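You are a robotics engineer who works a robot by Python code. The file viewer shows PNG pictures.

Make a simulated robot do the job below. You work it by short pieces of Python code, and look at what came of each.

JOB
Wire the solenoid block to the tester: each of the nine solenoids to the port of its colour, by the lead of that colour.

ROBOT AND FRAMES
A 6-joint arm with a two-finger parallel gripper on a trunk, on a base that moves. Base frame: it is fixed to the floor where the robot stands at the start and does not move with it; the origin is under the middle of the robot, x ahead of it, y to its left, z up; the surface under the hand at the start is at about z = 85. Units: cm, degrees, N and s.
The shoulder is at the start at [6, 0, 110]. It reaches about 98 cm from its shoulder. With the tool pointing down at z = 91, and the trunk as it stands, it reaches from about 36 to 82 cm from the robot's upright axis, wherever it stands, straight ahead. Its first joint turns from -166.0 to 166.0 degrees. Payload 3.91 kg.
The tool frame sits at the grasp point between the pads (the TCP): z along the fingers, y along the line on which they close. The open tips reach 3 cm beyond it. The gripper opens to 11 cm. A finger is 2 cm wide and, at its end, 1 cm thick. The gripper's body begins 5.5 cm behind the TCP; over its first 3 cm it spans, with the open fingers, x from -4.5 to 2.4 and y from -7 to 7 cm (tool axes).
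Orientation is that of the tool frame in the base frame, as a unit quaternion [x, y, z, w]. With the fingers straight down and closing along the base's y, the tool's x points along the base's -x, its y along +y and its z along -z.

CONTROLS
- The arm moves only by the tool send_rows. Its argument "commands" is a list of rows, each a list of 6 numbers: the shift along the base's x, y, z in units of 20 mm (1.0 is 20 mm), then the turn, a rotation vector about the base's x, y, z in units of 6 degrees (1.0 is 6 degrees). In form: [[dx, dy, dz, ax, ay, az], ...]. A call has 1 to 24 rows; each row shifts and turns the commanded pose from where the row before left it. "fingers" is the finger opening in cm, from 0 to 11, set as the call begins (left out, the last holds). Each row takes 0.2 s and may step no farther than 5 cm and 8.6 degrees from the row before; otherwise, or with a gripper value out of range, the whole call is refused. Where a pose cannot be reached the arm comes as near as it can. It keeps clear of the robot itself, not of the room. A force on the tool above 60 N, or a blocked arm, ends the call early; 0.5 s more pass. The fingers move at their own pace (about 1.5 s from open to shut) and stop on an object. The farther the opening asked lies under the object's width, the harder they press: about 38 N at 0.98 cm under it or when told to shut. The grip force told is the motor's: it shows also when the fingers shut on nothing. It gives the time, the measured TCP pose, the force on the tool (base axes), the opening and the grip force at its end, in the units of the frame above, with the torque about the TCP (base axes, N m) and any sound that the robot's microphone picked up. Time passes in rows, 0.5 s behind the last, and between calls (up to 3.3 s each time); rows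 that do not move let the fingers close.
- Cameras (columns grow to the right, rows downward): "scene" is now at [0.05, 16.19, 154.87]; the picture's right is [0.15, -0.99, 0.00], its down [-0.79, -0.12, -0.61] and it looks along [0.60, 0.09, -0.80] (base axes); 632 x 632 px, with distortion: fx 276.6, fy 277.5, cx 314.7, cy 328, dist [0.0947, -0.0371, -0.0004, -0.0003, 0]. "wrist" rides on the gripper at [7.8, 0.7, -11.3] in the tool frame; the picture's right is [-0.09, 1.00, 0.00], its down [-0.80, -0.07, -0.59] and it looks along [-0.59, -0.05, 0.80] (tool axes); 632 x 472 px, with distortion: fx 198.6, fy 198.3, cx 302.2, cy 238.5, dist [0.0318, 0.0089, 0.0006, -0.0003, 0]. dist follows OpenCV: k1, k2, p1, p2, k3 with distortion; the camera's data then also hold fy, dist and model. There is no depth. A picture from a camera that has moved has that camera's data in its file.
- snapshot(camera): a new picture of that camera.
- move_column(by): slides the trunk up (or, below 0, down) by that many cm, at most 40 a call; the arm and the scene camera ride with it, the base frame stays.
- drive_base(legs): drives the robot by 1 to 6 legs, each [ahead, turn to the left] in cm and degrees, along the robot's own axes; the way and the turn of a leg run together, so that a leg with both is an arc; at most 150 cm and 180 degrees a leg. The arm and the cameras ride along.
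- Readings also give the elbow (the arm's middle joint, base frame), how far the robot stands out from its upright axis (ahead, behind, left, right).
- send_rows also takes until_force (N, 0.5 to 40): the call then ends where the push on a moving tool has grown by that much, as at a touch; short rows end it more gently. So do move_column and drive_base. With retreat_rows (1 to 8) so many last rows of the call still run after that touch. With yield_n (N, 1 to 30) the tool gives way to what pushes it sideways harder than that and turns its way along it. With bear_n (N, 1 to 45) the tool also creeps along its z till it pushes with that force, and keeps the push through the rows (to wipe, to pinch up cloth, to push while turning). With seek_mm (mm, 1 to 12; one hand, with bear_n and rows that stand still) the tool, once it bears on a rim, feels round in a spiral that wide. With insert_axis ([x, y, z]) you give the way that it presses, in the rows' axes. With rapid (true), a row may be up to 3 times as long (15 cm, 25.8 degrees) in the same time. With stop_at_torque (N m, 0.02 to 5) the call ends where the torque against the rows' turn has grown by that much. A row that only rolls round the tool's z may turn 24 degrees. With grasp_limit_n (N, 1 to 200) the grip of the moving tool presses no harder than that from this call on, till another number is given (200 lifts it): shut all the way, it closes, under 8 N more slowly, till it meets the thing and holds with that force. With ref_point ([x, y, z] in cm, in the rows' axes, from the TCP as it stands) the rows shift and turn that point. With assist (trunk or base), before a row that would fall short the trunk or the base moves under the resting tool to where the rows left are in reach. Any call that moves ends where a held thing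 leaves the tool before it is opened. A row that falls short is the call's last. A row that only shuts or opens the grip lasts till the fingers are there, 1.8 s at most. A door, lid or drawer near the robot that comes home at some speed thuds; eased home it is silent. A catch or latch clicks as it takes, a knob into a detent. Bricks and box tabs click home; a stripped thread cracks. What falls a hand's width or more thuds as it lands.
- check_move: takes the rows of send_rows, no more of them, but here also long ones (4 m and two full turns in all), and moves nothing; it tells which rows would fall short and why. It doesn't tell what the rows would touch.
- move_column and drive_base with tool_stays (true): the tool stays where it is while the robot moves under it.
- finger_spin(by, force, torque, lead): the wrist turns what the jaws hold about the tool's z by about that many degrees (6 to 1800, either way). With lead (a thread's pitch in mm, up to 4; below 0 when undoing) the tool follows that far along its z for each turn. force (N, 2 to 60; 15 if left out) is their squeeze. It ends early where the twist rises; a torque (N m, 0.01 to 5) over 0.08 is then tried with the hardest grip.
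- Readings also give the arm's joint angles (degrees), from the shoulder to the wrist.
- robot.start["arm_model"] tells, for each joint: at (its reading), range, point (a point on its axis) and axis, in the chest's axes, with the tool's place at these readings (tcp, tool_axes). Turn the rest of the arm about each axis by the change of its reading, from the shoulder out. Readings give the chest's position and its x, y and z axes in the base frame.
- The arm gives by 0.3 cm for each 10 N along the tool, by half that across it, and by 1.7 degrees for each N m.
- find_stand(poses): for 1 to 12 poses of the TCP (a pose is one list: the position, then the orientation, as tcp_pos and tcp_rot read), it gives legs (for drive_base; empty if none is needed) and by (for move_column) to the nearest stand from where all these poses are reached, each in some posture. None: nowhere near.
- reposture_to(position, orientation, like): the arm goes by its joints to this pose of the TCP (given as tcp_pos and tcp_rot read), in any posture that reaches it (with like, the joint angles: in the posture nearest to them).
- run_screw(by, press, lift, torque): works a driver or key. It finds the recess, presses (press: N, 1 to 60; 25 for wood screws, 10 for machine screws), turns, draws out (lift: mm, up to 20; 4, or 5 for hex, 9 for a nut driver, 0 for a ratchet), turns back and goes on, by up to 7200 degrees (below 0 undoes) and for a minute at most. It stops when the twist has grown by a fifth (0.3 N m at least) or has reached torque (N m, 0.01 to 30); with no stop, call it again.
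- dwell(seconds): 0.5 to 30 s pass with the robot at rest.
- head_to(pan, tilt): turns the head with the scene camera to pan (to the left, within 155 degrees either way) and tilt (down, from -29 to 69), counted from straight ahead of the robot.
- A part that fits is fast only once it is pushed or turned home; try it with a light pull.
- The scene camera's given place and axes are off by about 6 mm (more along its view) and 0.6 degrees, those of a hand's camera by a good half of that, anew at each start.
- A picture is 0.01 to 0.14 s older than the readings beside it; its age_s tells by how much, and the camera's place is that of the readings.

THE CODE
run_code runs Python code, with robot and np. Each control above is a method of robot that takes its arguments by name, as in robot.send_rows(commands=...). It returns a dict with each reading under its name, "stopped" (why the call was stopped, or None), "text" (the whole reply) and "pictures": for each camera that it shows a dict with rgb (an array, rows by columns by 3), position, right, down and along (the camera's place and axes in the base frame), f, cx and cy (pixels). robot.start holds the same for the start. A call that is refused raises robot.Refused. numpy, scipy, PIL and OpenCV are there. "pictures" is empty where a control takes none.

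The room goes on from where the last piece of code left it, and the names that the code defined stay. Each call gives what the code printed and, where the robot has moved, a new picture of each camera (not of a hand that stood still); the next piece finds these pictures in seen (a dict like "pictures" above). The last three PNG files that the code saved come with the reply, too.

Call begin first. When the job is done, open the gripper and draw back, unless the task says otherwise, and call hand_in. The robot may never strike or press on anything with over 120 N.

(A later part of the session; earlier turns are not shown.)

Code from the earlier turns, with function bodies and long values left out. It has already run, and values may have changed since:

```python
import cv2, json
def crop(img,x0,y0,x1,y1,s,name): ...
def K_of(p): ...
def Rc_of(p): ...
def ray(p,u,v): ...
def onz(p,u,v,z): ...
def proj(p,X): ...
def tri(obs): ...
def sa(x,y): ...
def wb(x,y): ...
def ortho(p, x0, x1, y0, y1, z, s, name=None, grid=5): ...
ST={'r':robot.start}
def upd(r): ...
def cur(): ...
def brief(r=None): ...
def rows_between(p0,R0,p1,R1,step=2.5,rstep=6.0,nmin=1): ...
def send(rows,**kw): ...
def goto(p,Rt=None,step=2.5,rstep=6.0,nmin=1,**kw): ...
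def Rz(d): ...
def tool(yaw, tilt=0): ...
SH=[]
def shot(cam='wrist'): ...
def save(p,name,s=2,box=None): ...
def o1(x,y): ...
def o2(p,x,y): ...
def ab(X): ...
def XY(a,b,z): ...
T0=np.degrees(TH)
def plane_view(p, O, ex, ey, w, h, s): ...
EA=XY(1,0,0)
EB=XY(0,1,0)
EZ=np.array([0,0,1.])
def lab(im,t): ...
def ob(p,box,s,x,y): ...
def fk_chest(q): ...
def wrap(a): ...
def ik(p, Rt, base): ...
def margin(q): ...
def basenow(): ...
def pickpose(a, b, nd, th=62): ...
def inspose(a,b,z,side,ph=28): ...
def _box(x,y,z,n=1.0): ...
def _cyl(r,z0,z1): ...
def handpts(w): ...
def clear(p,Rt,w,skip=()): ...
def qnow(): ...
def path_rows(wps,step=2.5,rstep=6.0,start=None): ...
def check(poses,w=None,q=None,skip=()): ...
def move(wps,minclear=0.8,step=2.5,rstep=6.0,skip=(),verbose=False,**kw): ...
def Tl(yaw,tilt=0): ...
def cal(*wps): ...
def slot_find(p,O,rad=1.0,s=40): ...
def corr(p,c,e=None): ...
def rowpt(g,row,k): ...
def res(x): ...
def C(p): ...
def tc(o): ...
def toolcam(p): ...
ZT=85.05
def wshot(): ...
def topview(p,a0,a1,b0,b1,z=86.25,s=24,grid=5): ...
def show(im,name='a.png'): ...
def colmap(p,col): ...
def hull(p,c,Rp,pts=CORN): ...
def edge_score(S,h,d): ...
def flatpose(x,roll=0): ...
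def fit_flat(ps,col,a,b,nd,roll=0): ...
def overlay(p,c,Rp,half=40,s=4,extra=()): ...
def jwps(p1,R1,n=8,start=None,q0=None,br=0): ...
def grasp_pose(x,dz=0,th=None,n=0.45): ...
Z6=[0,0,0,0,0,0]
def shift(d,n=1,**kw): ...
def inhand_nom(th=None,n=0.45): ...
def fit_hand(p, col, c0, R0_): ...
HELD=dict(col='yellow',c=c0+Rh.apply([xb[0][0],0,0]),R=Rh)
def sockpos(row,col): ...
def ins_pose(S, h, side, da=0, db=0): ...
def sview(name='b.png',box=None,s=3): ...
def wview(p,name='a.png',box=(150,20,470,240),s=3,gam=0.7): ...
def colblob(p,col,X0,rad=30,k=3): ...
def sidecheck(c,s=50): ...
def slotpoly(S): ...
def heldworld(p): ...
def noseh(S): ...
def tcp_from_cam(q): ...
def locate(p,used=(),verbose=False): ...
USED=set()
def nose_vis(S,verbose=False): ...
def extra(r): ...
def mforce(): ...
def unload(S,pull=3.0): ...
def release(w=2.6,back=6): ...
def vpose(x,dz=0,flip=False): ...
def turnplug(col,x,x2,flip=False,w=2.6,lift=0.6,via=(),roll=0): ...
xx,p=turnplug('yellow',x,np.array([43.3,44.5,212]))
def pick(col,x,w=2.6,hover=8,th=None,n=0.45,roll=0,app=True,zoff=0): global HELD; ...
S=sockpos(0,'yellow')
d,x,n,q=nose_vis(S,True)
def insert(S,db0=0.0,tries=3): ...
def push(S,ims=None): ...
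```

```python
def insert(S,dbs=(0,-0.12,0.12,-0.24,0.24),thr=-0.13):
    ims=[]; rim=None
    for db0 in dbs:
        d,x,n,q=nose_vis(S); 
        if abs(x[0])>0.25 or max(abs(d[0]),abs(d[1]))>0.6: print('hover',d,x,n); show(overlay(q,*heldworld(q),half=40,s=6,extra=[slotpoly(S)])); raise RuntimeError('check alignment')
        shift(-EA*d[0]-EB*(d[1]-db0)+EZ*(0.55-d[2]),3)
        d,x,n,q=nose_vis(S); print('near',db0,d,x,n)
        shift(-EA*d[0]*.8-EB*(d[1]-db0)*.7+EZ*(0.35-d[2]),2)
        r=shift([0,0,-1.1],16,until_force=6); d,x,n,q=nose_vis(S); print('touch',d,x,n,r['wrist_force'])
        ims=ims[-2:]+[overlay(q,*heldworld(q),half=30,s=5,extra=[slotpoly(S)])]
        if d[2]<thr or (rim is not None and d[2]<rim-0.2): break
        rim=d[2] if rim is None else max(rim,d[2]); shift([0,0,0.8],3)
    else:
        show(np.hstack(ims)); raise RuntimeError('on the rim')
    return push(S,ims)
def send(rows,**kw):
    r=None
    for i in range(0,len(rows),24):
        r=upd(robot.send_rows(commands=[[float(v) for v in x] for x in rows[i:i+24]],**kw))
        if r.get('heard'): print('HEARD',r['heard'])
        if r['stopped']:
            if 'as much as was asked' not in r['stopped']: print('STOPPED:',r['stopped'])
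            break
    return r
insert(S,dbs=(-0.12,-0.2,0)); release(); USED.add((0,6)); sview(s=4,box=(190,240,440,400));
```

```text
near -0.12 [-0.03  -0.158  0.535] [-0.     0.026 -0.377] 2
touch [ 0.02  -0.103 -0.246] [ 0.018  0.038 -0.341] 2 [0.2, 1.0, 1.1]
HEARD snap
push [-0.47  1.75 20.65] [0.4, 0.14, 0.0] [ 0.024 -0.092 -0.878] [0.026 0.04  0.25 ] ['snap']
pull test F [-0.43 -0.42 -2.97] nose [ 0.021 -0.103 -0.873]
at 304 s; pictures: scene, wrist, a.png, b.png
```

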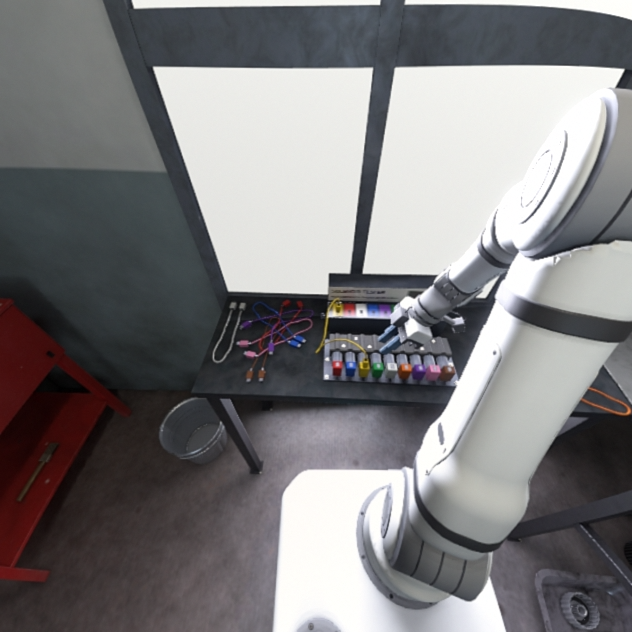

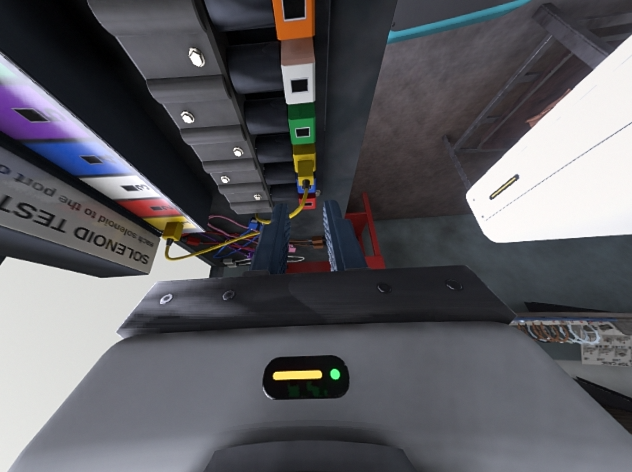

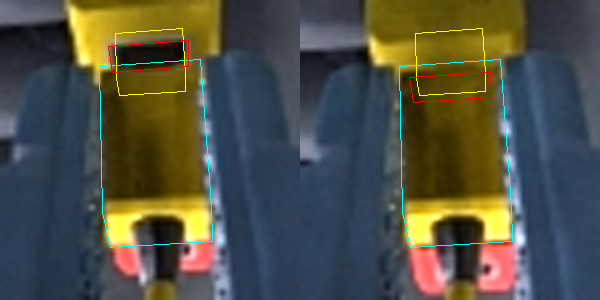

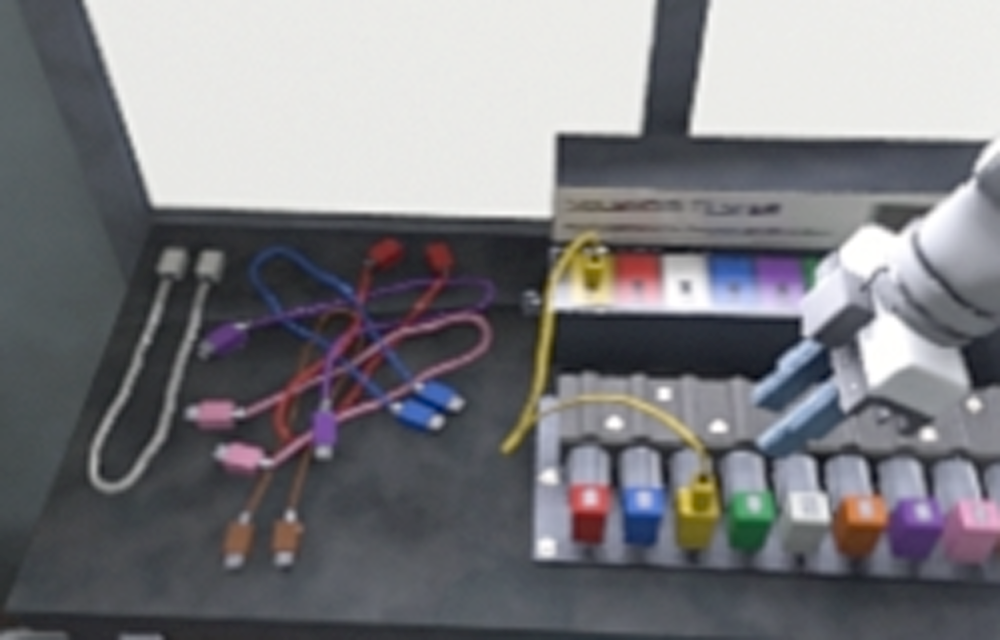

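```python
def survey():
    V=[]
    move([(cur()[0]*[1,1,0]+[0,0,max(cur()[0][2],107)],None)])
    move(jwps(XY(52,50,107),Tl(90,0),n=5))
    for a,b,z,yaw,t in [(65,55,99,90,0),(62,66,99,90,0),(48,60,99,90,0)]:
        move([(XY(a,b,z),Tl(yaw,t))]); V.append(wshot())
    return V
def mosaic(V,a0=36,a1=77,b0=36,b1=75,s=24,z=86.0):
    best=None
    A,B_=np.meshgrid(a1-(np.arange(int((a1-a0)*s))+.5)/s,b1-(np.arange(int((b1-b0)*s))+.5)/s,indexing='ij')
    X=A.reshape(-1,1)*EA+B_.reshape(-1,1)*EB+EZ*z
    for p in V:
        uv=proj(p,X); u,v=uv.T
        ok=(u>3)&(u<628)&(v>3)&(v<262)&~((v>192)&(u>240)&(u<372))
        cost=np.where(ok,np.linalg.norm(X-p['position'],axis=1),1e3).reshape(A.shape)
        uv=uv.reshape(A.shape+(2,)).astype(np.float32); im=cv2.remap(p['rgb'],uv[...,0],uv[...,1],cv2.INTER_CUBIC)
        if best is None: best,out=cost,im
        else: m=cost<best; out[m]=im[m]; best=np.minimum(best,cost)
    out=(255*(out/255.)**0.7).astype(np.uint8)
    for a in np.arange(np.ceil(a0/5)*5,a1,5):
        r=int((a1-a)*s); cv2.putText(out,'%g'%a,(2,r+4),0,0.45,(0,255,255),1)
        for b in np.arange(np.ceil(b0/5)*5,b1,5): cv2.drawMarker(out,(int((b1-b)*s),r),(0,255,255),cv2.MARKER_CROSS,5,1)
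    for b in np.arange(np.ceil(b0/5)*5,b1,5): cv2.putText(out,'%g'%b,(int((b1-b)*s)-8,14),0,0.45,(0,255,255),1)
    return out
V=survey(); show(mosaic(V))
```

```text
at 314 s; pictures: scene, wrist, a.png
```

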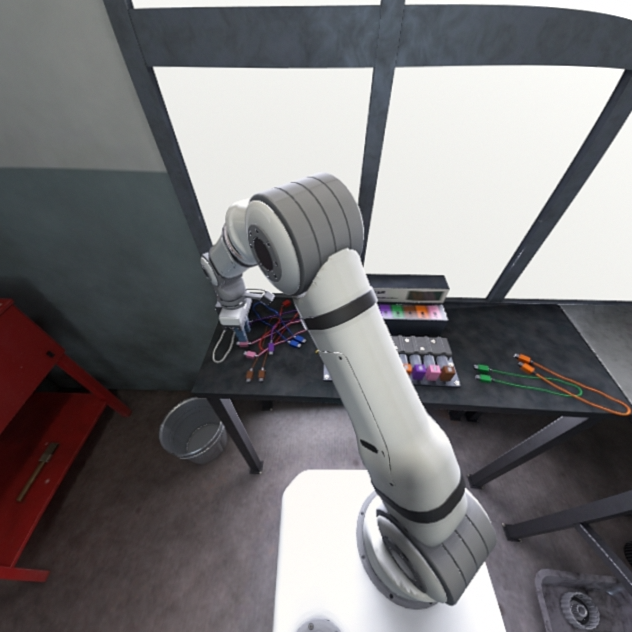

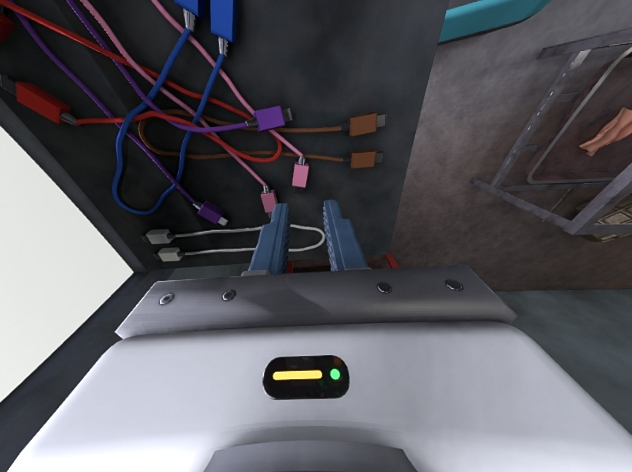

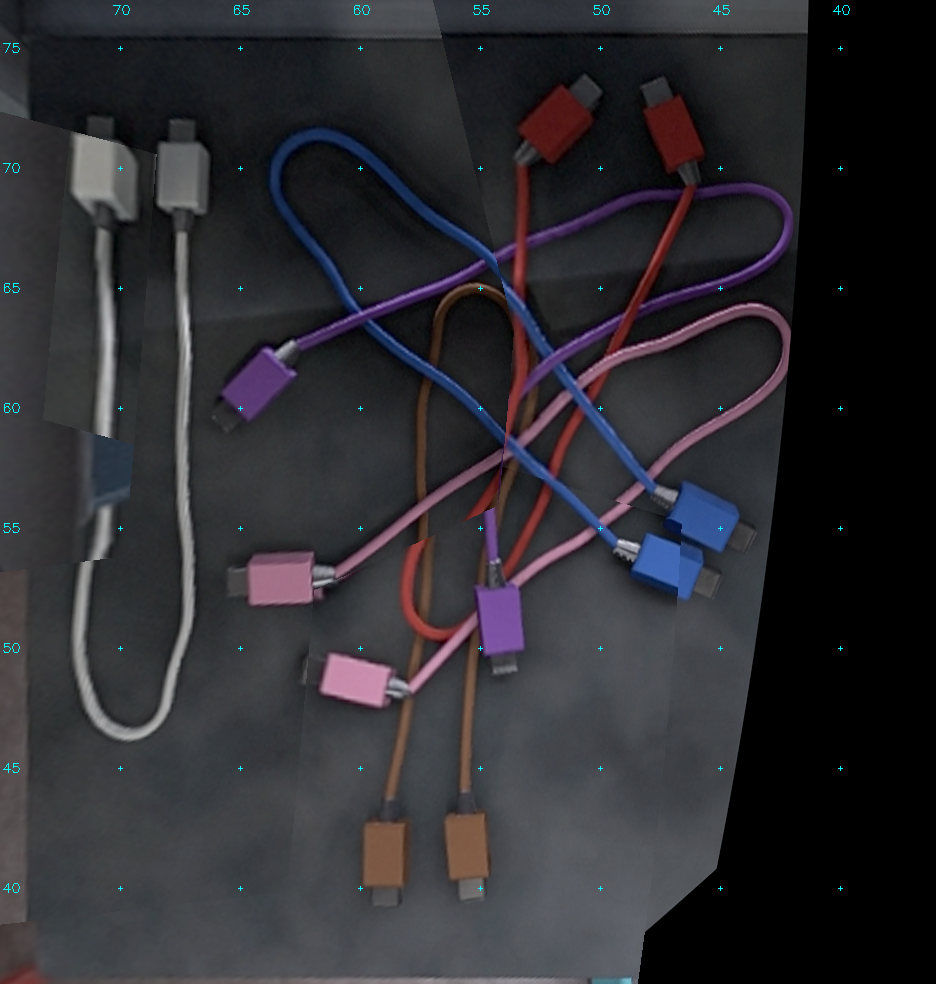

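```python
x,sc=fit_flat(V[0],'red',71.8,51.7,-45); print(x,sc)
move([(XY(55,58,101),None)])
pick('red',x,n=0.35)
move([(XY(63,55,100),None)],step=1.2)
move(jwps(XY(59,52,110),Tl(90,5),n=10),step=1.2,rstep=5,verbose=True)
p=wshot(); wview(p,'b.png',(150,20,470,220),3);
```

```text
[ 71.909  51.909 -43.605] 0.6879693865776062
{'ok': True, 'margin': 47, 'jump': 4, 'clear': (1.91, 'fing', 'wall'), 'q': array([-37.,  61.,  69., -71.,  68., -55.])}
refit [ 71.675  51.882 -44.189] 0.58
refit [ 71.766  51.934 -44.083] 0.52
dz at touch -0.17 True
width 1.48
in hand (array([-0.176,  0.021,  1.15 ]), np.float64(0.499933123588562)) width 1.48
{'ok': True, 'margin': 41, 'jump': 4, 'clear': (9.58, 'body', 'wall'), 'q': array([-24.,  33.,  81.,   5.,  65., -65.])}
at 335 s; pictures: scene, wrist, a.png, b.png
```

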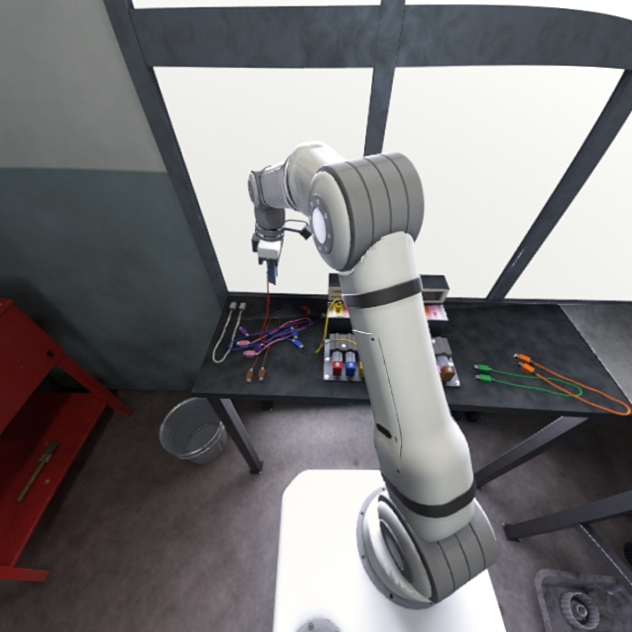

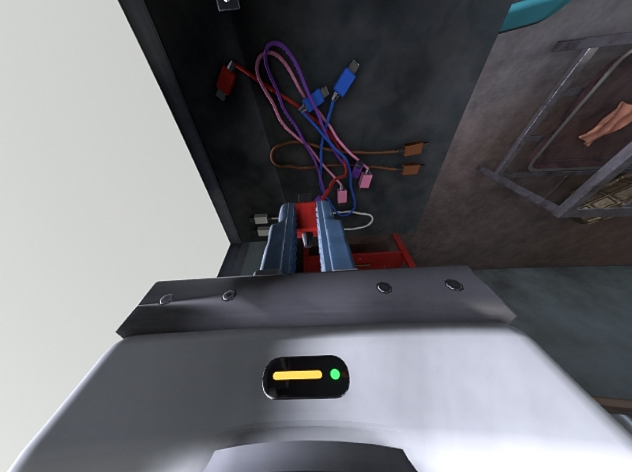

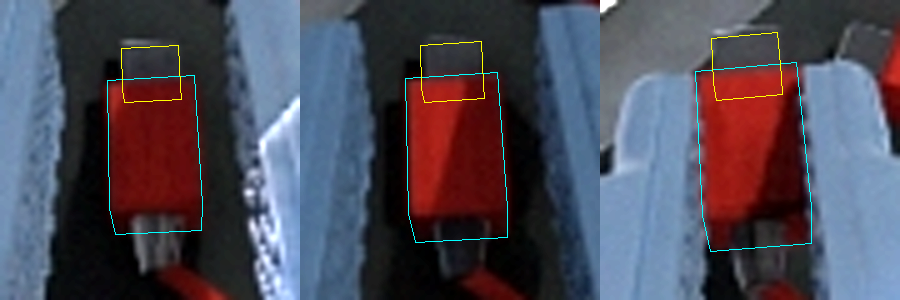

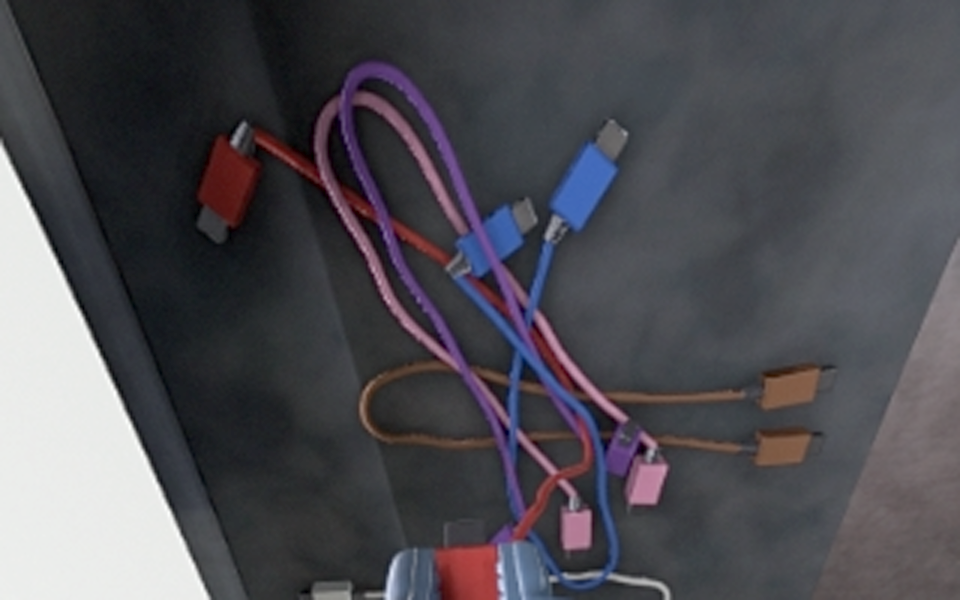

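```python
move([(XY(57,49,120),None)],step=1.0); p1_=wshot()
move([(XY(57,48,128),None)],step=1.0); p2_=wshot()
move([(XY(57,48,135),None)],step=1.0); p3_=wshot(); brief()
show(np.hstack([wview(q,None,(220,50,390,210),3) for q in (p1_,p2_,p3_)]))
sview(s=3,box=(190,160,380,400));
```

```text
t 342.6 pos [46.29, 58.33, 134.79] rot [0.773, -0.632, -0.033, -0.03] F [0.0, -0.2, -1.0] M [0.02, -0.01, -0.03] w 1.48 g 37.9 q [-21.6, 26.2, 0.0, 52.2, 4.6, 99.1, -64.5] stop None {}
at 343 s; pictures: scene, wrist, a.png, b.png
```

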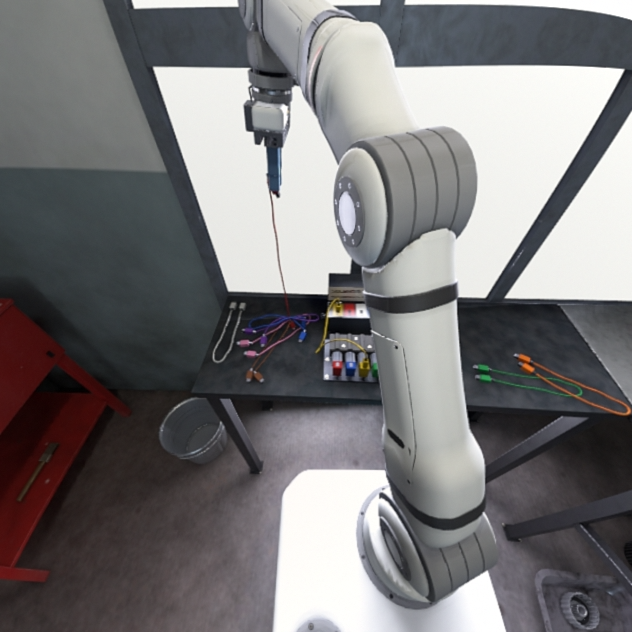

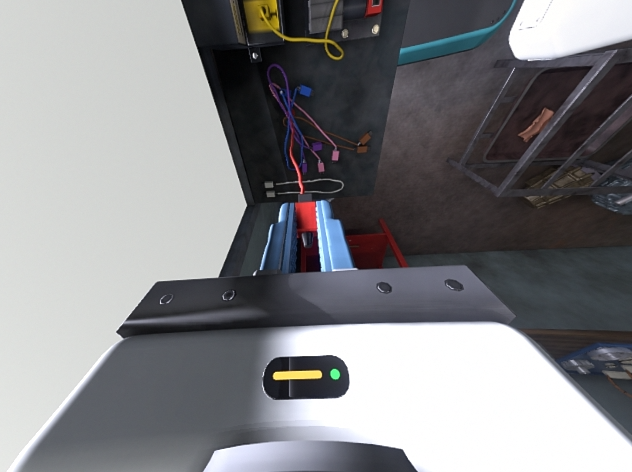

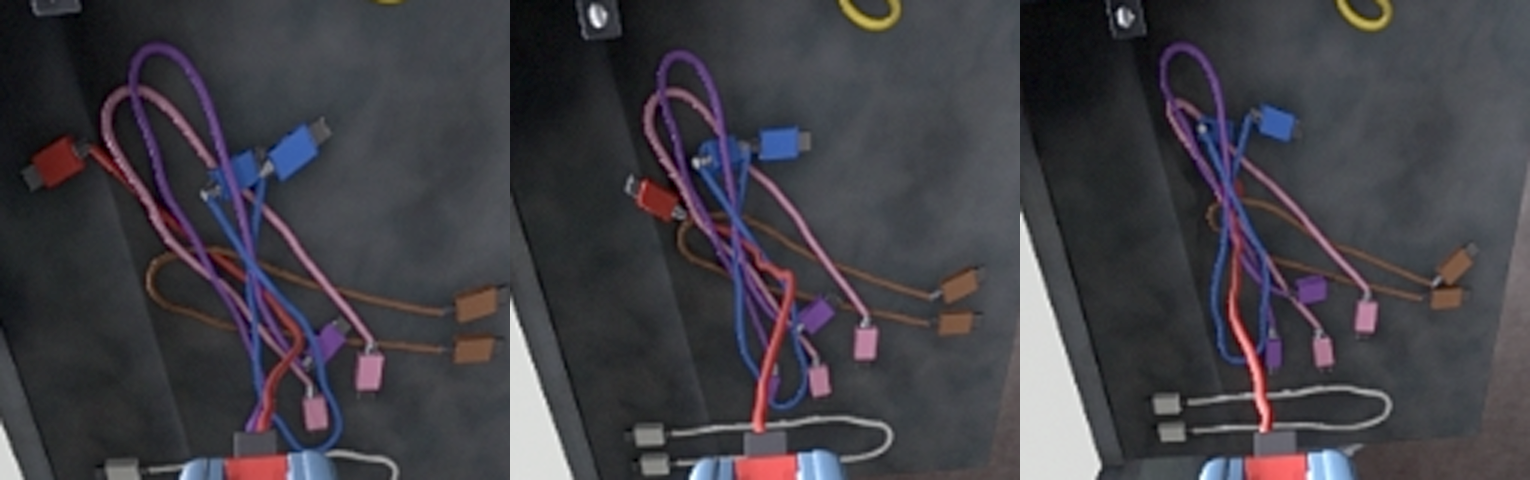

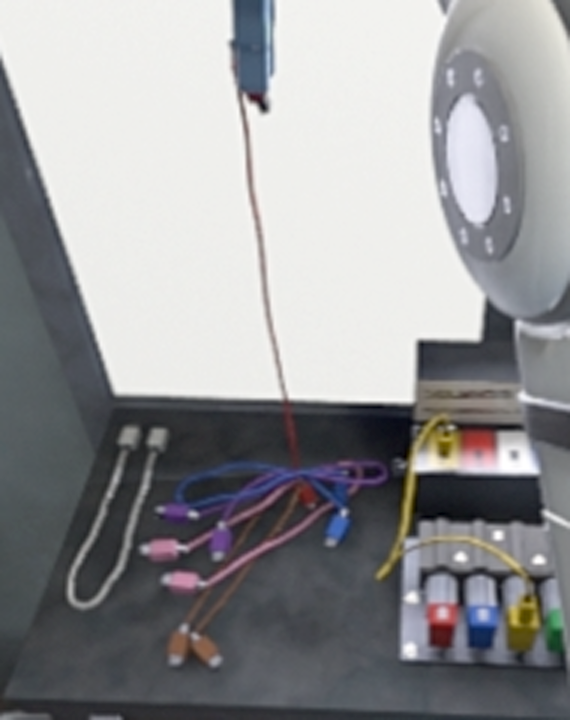

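```python
move([(XY(50,49,134.5),None)],step=1.0); p1_=wshot()
move([(XY(45,50,134.5),None)],step=1.0); p2_=wshot(); brief()
show(np.hstack([wview(q,None,(230,50,380,200),4) for q in (p1_,p2_)]))
sview(s=5,box=(200,270,360,400));
```

```text
t 347.2 pos [34.27, 58.02, 134.25] rot [0.773, -0.632, -0.033, -0.03] F [0.8, 1.2, -1.5] M [-0.02, -0.01, 0.0] w 1.48 g 38.2 q [-29.9, 9.8, 0.0, 76.7, 4.2, 90.5, -56.9] stop None {}
at 348 s; pictures: scene, wrist, a.png, b.png
```

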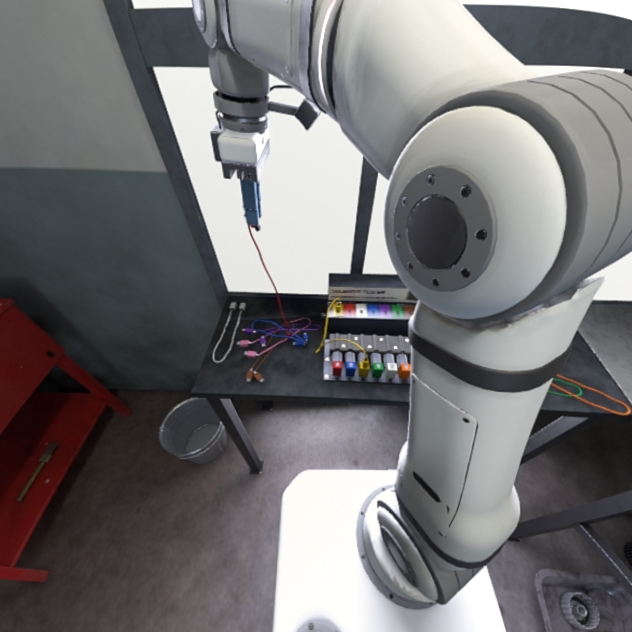

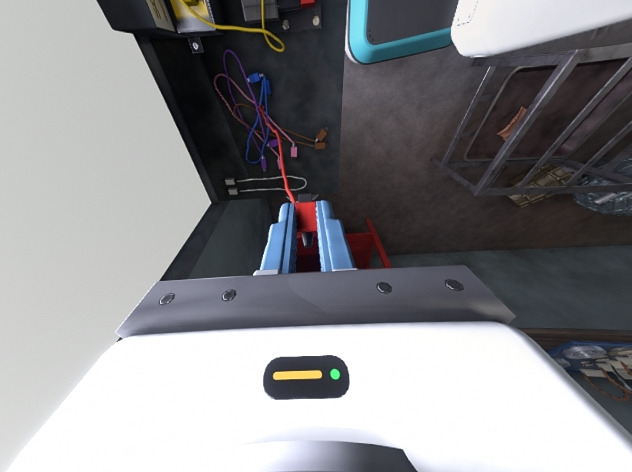

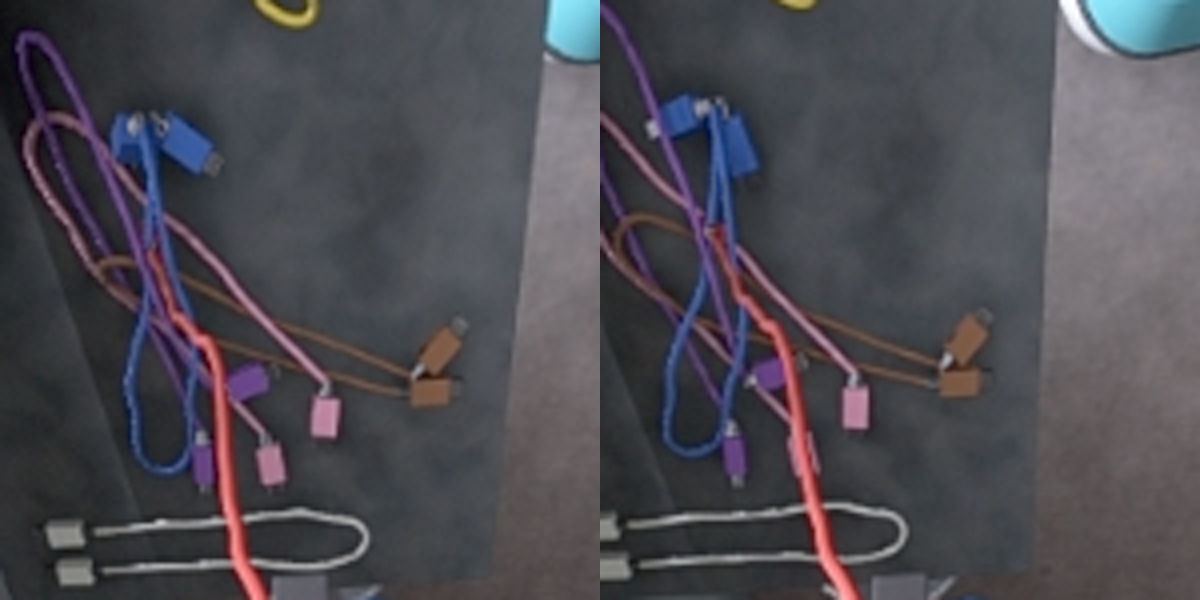

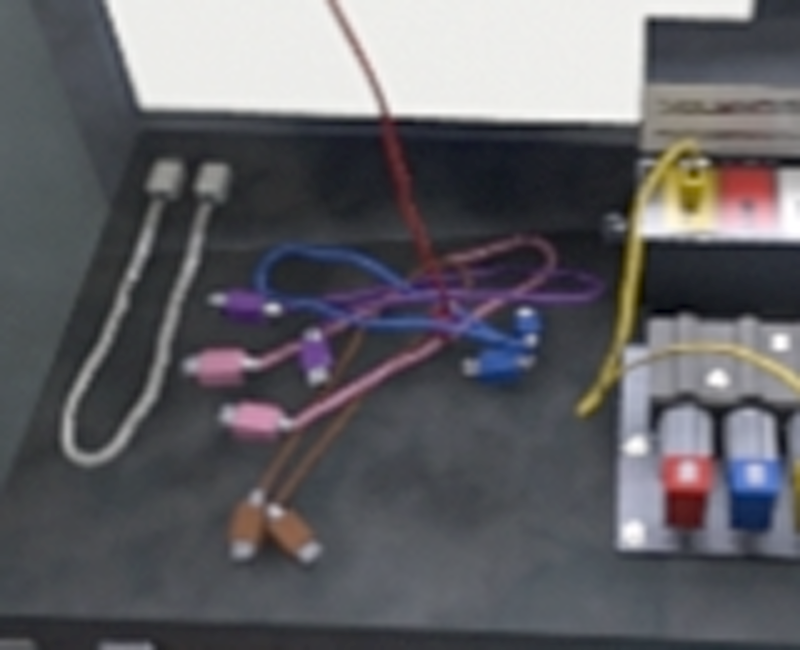

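```python
move([(XY(51,51,137),None)],step=1.0); p1_=wshot(); c1_=shot('scene')
def jiggle(v,n=3):
    v=np.array(v)/2; rows=[]
    for i in range(n): rows+=[list(v)+[0,0,0],list(-v)+[0,0,0]]
    return send(rows)
jiggle([0,0,2.0],3)
move([(XY(52,51,140),None)],step=1.0); p2_=wshot(); brief()
show(np.hstack([wview(q,None,(230,50,380,200),4) for q in (p1_,p2_)]))
sview(s=5,box=(200,270,360,400));
```

```text
t 357.3 pos [40.72, 60.4, 140.18] rot [0.773, -0.632, -0.033, -0.031] F [0.4, 0.4, -0.3] M [-0.01, -0.03, 0.01] w 1.48 g 37.8 q [-26.9, 24.1, 0.0, 47.0, 4.5, 106.1, -58.7] stop None {}
at 357 s; pictures: scene, wrist, a.png, b.png
```

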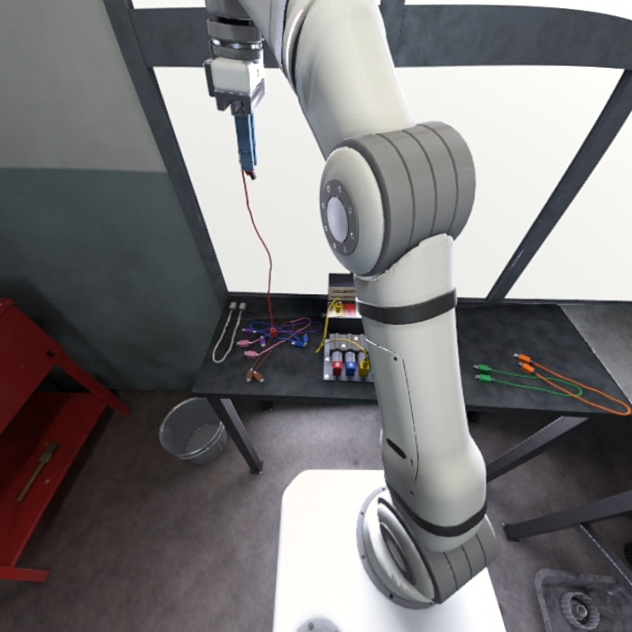

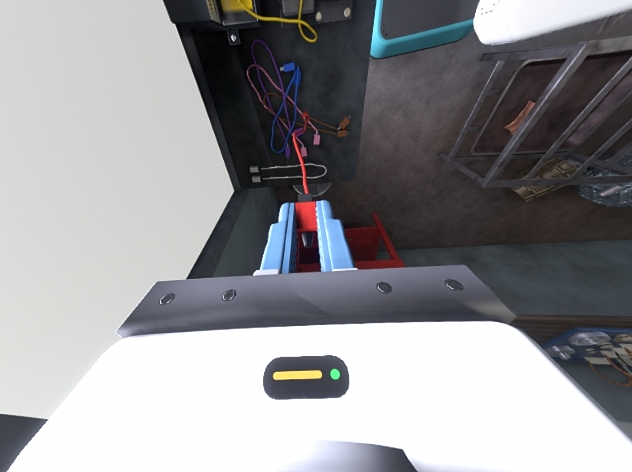

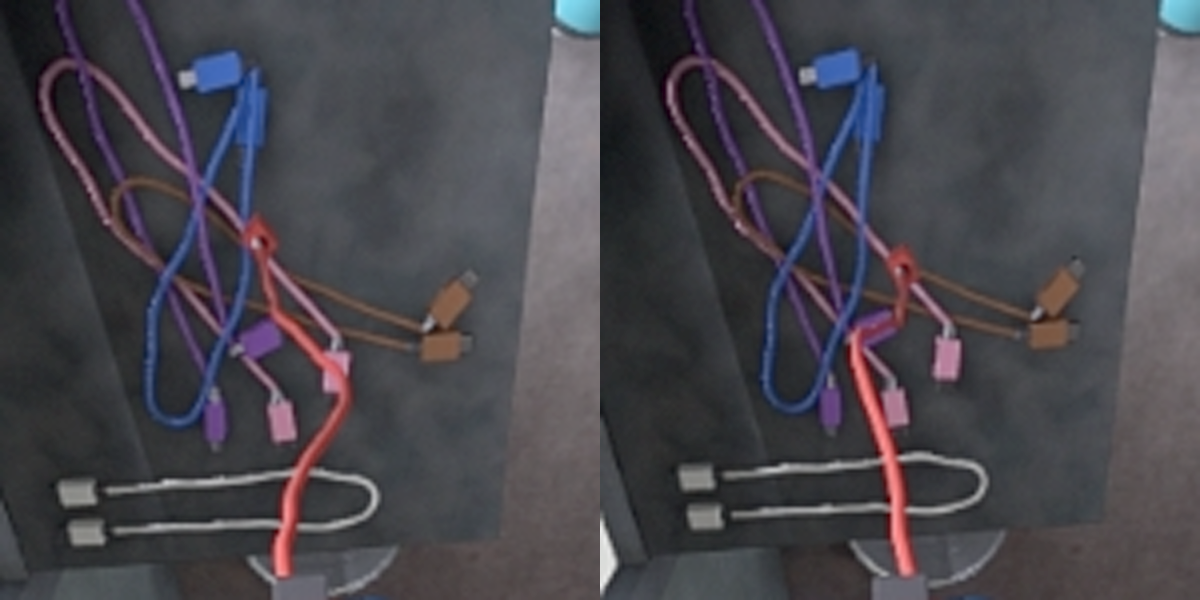

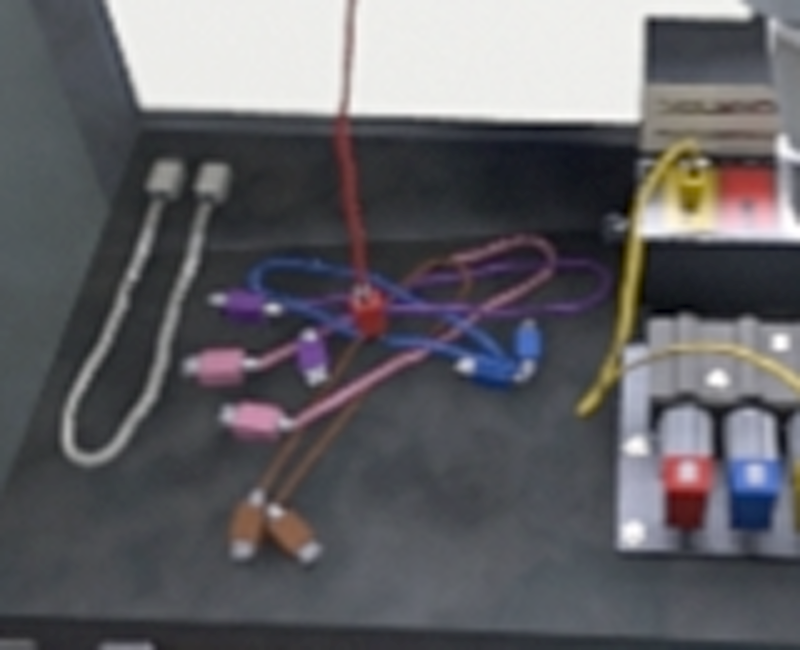

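```python
def hang(col,drop=45,r=16):
    upd(robot.dwell(seconds=2)); p=wshot(); c=shot('scene'); X0=cur()[0]-EZ*drop+EB*2
    def blob(q,rad):
        S=colmap(q,col); u,v=proj(q,X0)[0]; yy,xx=np.mgrid[:S.shape[0],:S.shape[1]]
        B=cv2.GaussianBlur(S,(0,0),2.2)*(((xx-u)**2+(yy-v)**2)<rad**2); j=np.unravel_index(B.argmax(),B.shape); return j[1],j[0]
    u1=blob(p,r+6);u2=blob(c,r); X,e=tri([(p,*u1),(c,*u2)]); print('hanging at',ab(X),'rel',ab(X-cur()[0]),np.round(e,2))
    ims=[]
    for q,u in ((p,u1),(c,u2)):
        im=wview(q,None,(u[0]-50,u[1]-50,u[0]+50,u[1]+50),4); cv2.circle(im,(202,202),25,(0,255,255),1); ims.append(im)
    xh=fit_hand(p,col,HELD['c'],HELD['R']); print('in hand',xh[:2]); ims.append(overlay(toolcam(p),*xh[2],half=25,s=8))
    show(np.hstack(ims)); return X
move([(XY(44,44,140),Tl(90,12))],step=0.8,rstep=2)
X=hang('red',47)
```

```text
hanging at [45.477 46.792 94.876] rel [  1.569   2.619 -45.004] [0.03 0.03]
in hand (array([-0.009,  0.083, -0.24 ]), np.float64(0.49187415838241577))
at 364 s; pictures: scene, wrist, a.png
```

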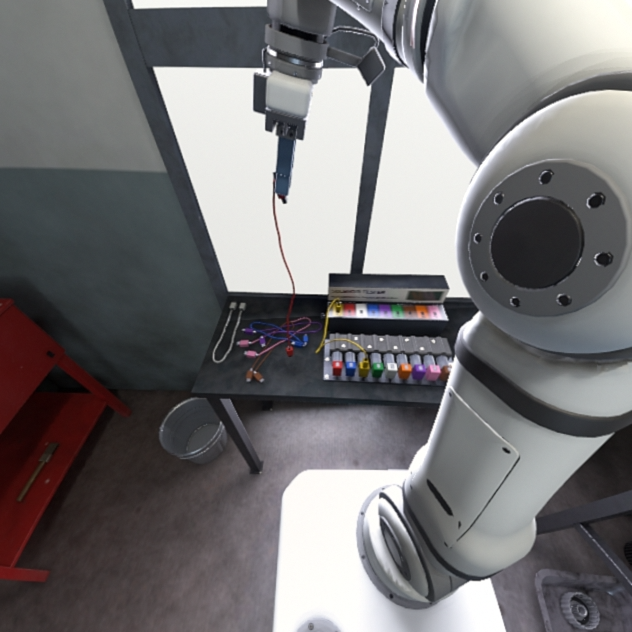

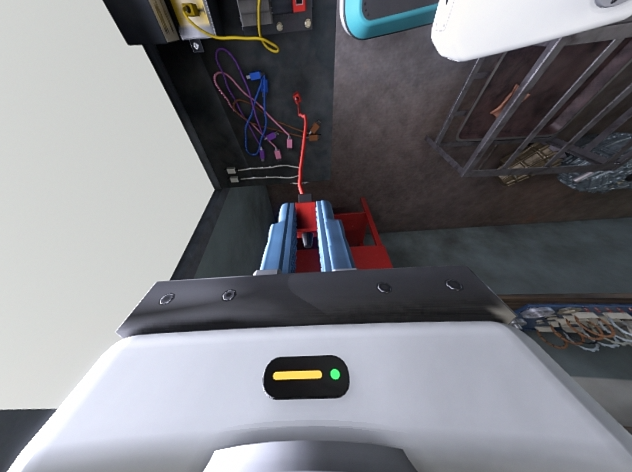

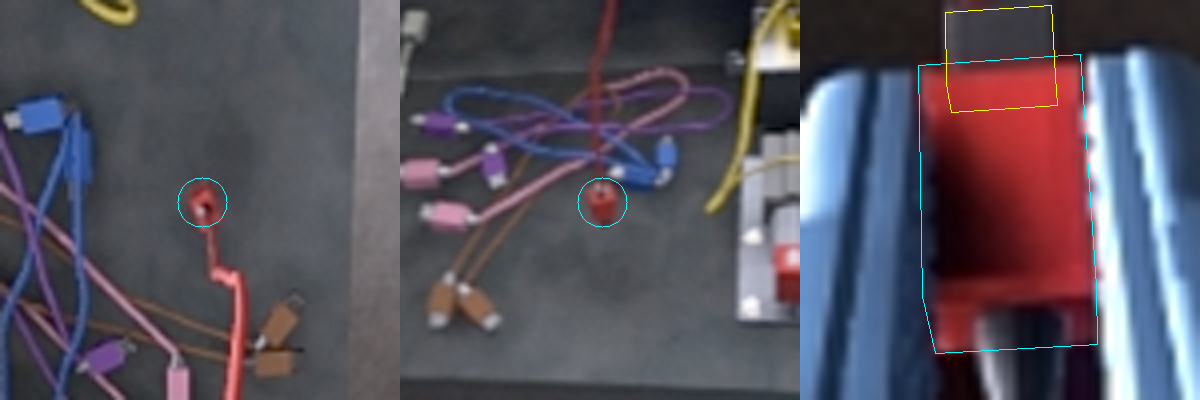

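```python
c=shot('scene'); im_side=sidecheck(c)
def laydown(X,a,b,dirdeg=50,run=14,zs=ZT):
    rel=ab(X-cur()[0]); P0=XY(a-rel[0],b-rel[1],cur()[0][2]); move([(P0,None)],step=0.7); upd(robot.dwell(seconds=1))
    P1=P0.copy(); P1[2]=zs+2.3-rel[2]; move([(P1,None)],step=1.0)
    d=Rz(T0+dirdeg).apply([1,0,0]); move([(P1+d*run-EZ*run*0.85,None)],step=1.0)
laydown(X,42.5,46,45)
S=sockpos(1,'red')
move([ins_pose(XY(57,40,92.2),10,-1),ins_pose(S,7,-1)],step=1.2,rstep=3,verbose=True)
move([ins_pose(S,1.0,-1)],step=1.0,verbose=True)
d,x,n,q=nose_vis(S,True); print(d,x,n)
show(np.hstack([im_side,overlay(q,*heldworld(q),half=40,s=5,extra=[slotpoly(S)])])); sview(s=4,box=(190,240,440,400));
```

```text
{'ok': True, 'margin': 44, 'jump': 2, 'clear': (3.05, 'fing', 'panel'), 'q': array([   7.,   34.,   93.,   33.,   60., -113.])}
{'ok': True, 'margin': 52, 'jump': 1, 'clear': (1.8, 'fing', 'panel'), 'q': array([   7.,   39.,   95.,   35.,   54., -117.])}
[(0, 7), (0, 8), (1, 5), (1, 6), (1, 7)] [ 0.04  -0.005  0.003  0.02  -0.009  0.009] 0.24418010239992327
[0.054 0.017 0.827] [0.018 0.007 0.673] 5
at 382 s; pictures: scene, wrist, a.png, b.png
```

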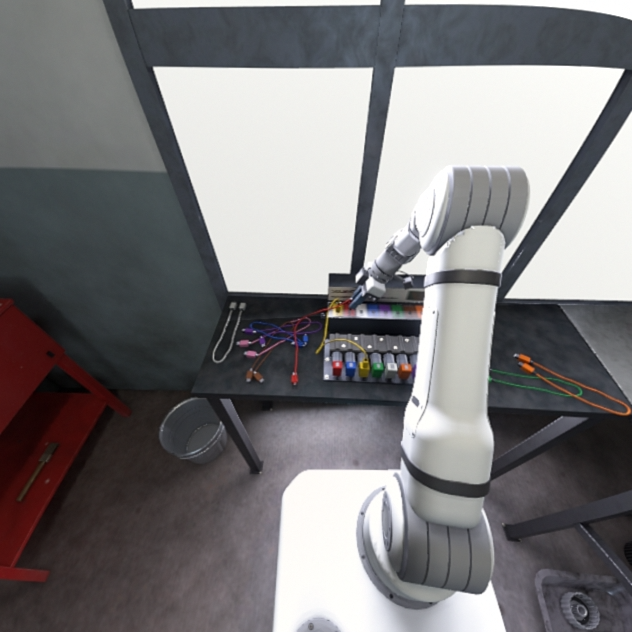

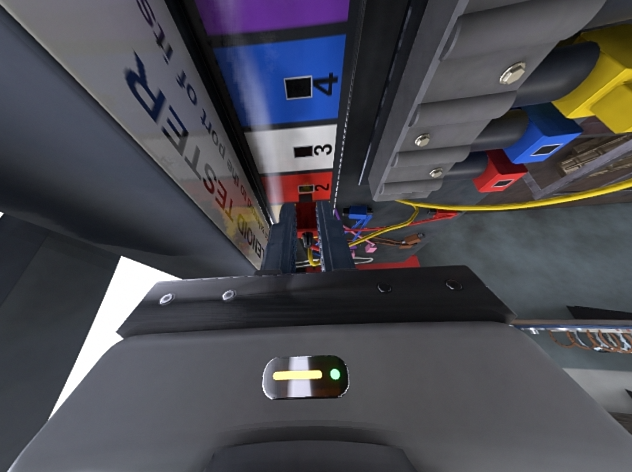

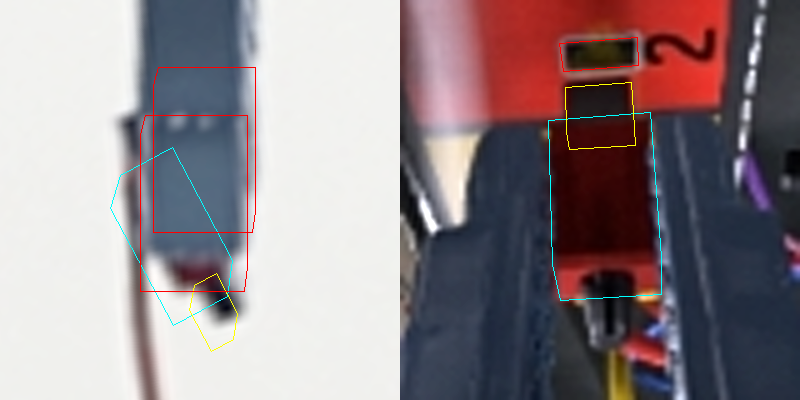

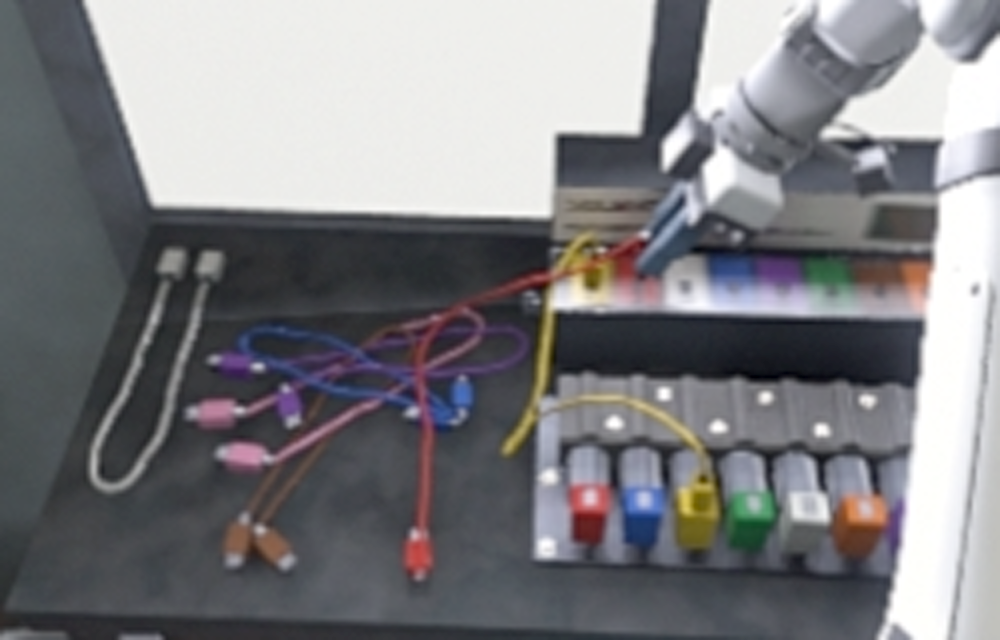

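```python
held=[p for p in SH if p['cam']=='wrist' and 1.3<p['w']<1.6]
print([(p['i'],int(p['tcp'][2])) for p in held])
def strip(p,s=10):
    im=cv2.resize(p['rgb'][188:250,297:317],None,fx=s,fy=s,interpolation=cv2.INTER_CUBIC).astype(float); im=(255*(im/max(np.percentile(im[120:480,60:140],98),1)).clip(0,1)**0.7).astype(np.uint8)
    for y in range(0,620,50): cv2.line(im,(0,y),(10,y),(0,255,255),1)
    return lab(im,p['i'])
redh=[p for p in held if p['i']>held[-1]['i']-16]
show(np.hstack([strip(p) for p in [held[1],held[2],held[7]]+[redh[0],redh[1],redh[4],redh[-4],redh[-2]]]))
```

```text
[(49, 87), (50, 95), (52, 104), (53, 111), (54, 119), (56, 127), (57, 133), (59, 136), (61, 114), (62, 97), (64, 96), (65, 96), (66, 96), (67, 96), (68, 96), (69, 96), (70, 96), (71, 96), (72, 96), (73, 95), (74, 95), (75, 95), (76, 95), (77, 95), (78, 95), (79, 95), (80, 95), (89, 90), (91, 95), (93, 95), (94, 94), (95, 94), (96, 95), (97, 94), (98, 94), (99, 95), (100, 94), (101, 94), (102, 95), (103, 95), (104, 94), (105, 93), (106, 93), (113, 90), (114, 110), (115, 119), (116, 128), (117, 134), (119, 134), (120, 134), (122, 137), (124, 140), (126, 139), (129, 97)]
at 382 s; pictures: a.png
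```

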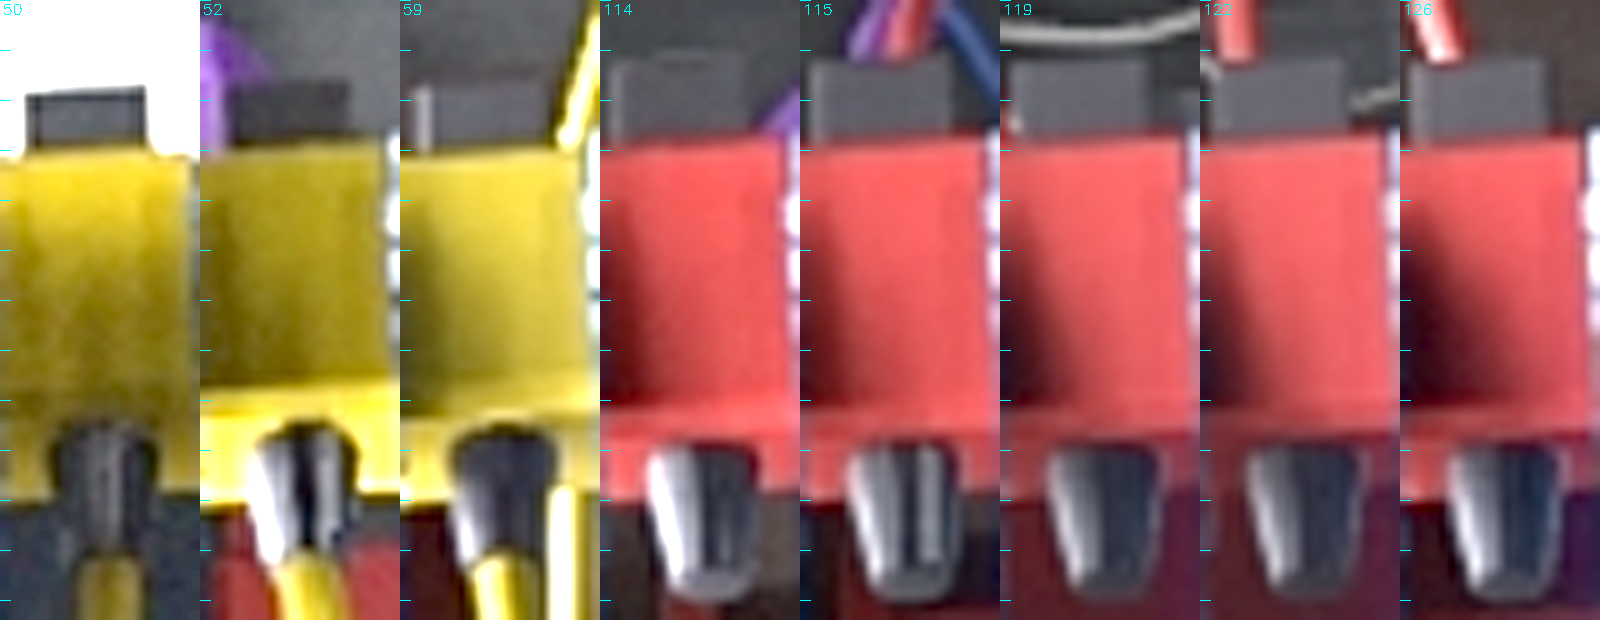

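```python
insert(S,dbs=(0.05,0.2,-0.1,0.33)); release(); USED.add((1,7))
move([(XY(55,30,108),None),(XY(44,42,106),Tl(45,0)),(XY(45,48,96),Tl(20,0))],verbose=True); p=wshot()
show(topview(p,35,55,38,58,s=25),'b.png')
```

```text
near 0.05 [0.095 0.    0.76 ] [0.011 0.036 1.382] 5
touch [ 0.012  0.134 -0.364] [-0.061  0.048  0.083] 3 [-0.8, 0.2, 0.7]
HEARD snap
push [-1.92  1.65 16.27] [0.31, 0.1, 0.06] [ 0.01   0.129 -0.895] [-0.109  0.03   0.774] ['snap']
push [-2.25  2.39 21.03] [0.36, 0.11, 0.03] [ 0.014  0.112 -0.875] [-0.117  0.028  0.867] ['snap', None]
pull test F [ 1.55 -0.11 -2.3 ] nose [ 0.012  0.116 -0.88 ]
{'ok': True, 'margin': 29, 'jump': 12, 'clear': (4.37, 'fing', 'panel'), 'q': array([-30.,  27., 115.,   0.,  37.,  13.])}
at 406 s; pictures: scene, wrist, a.png, b.png
```

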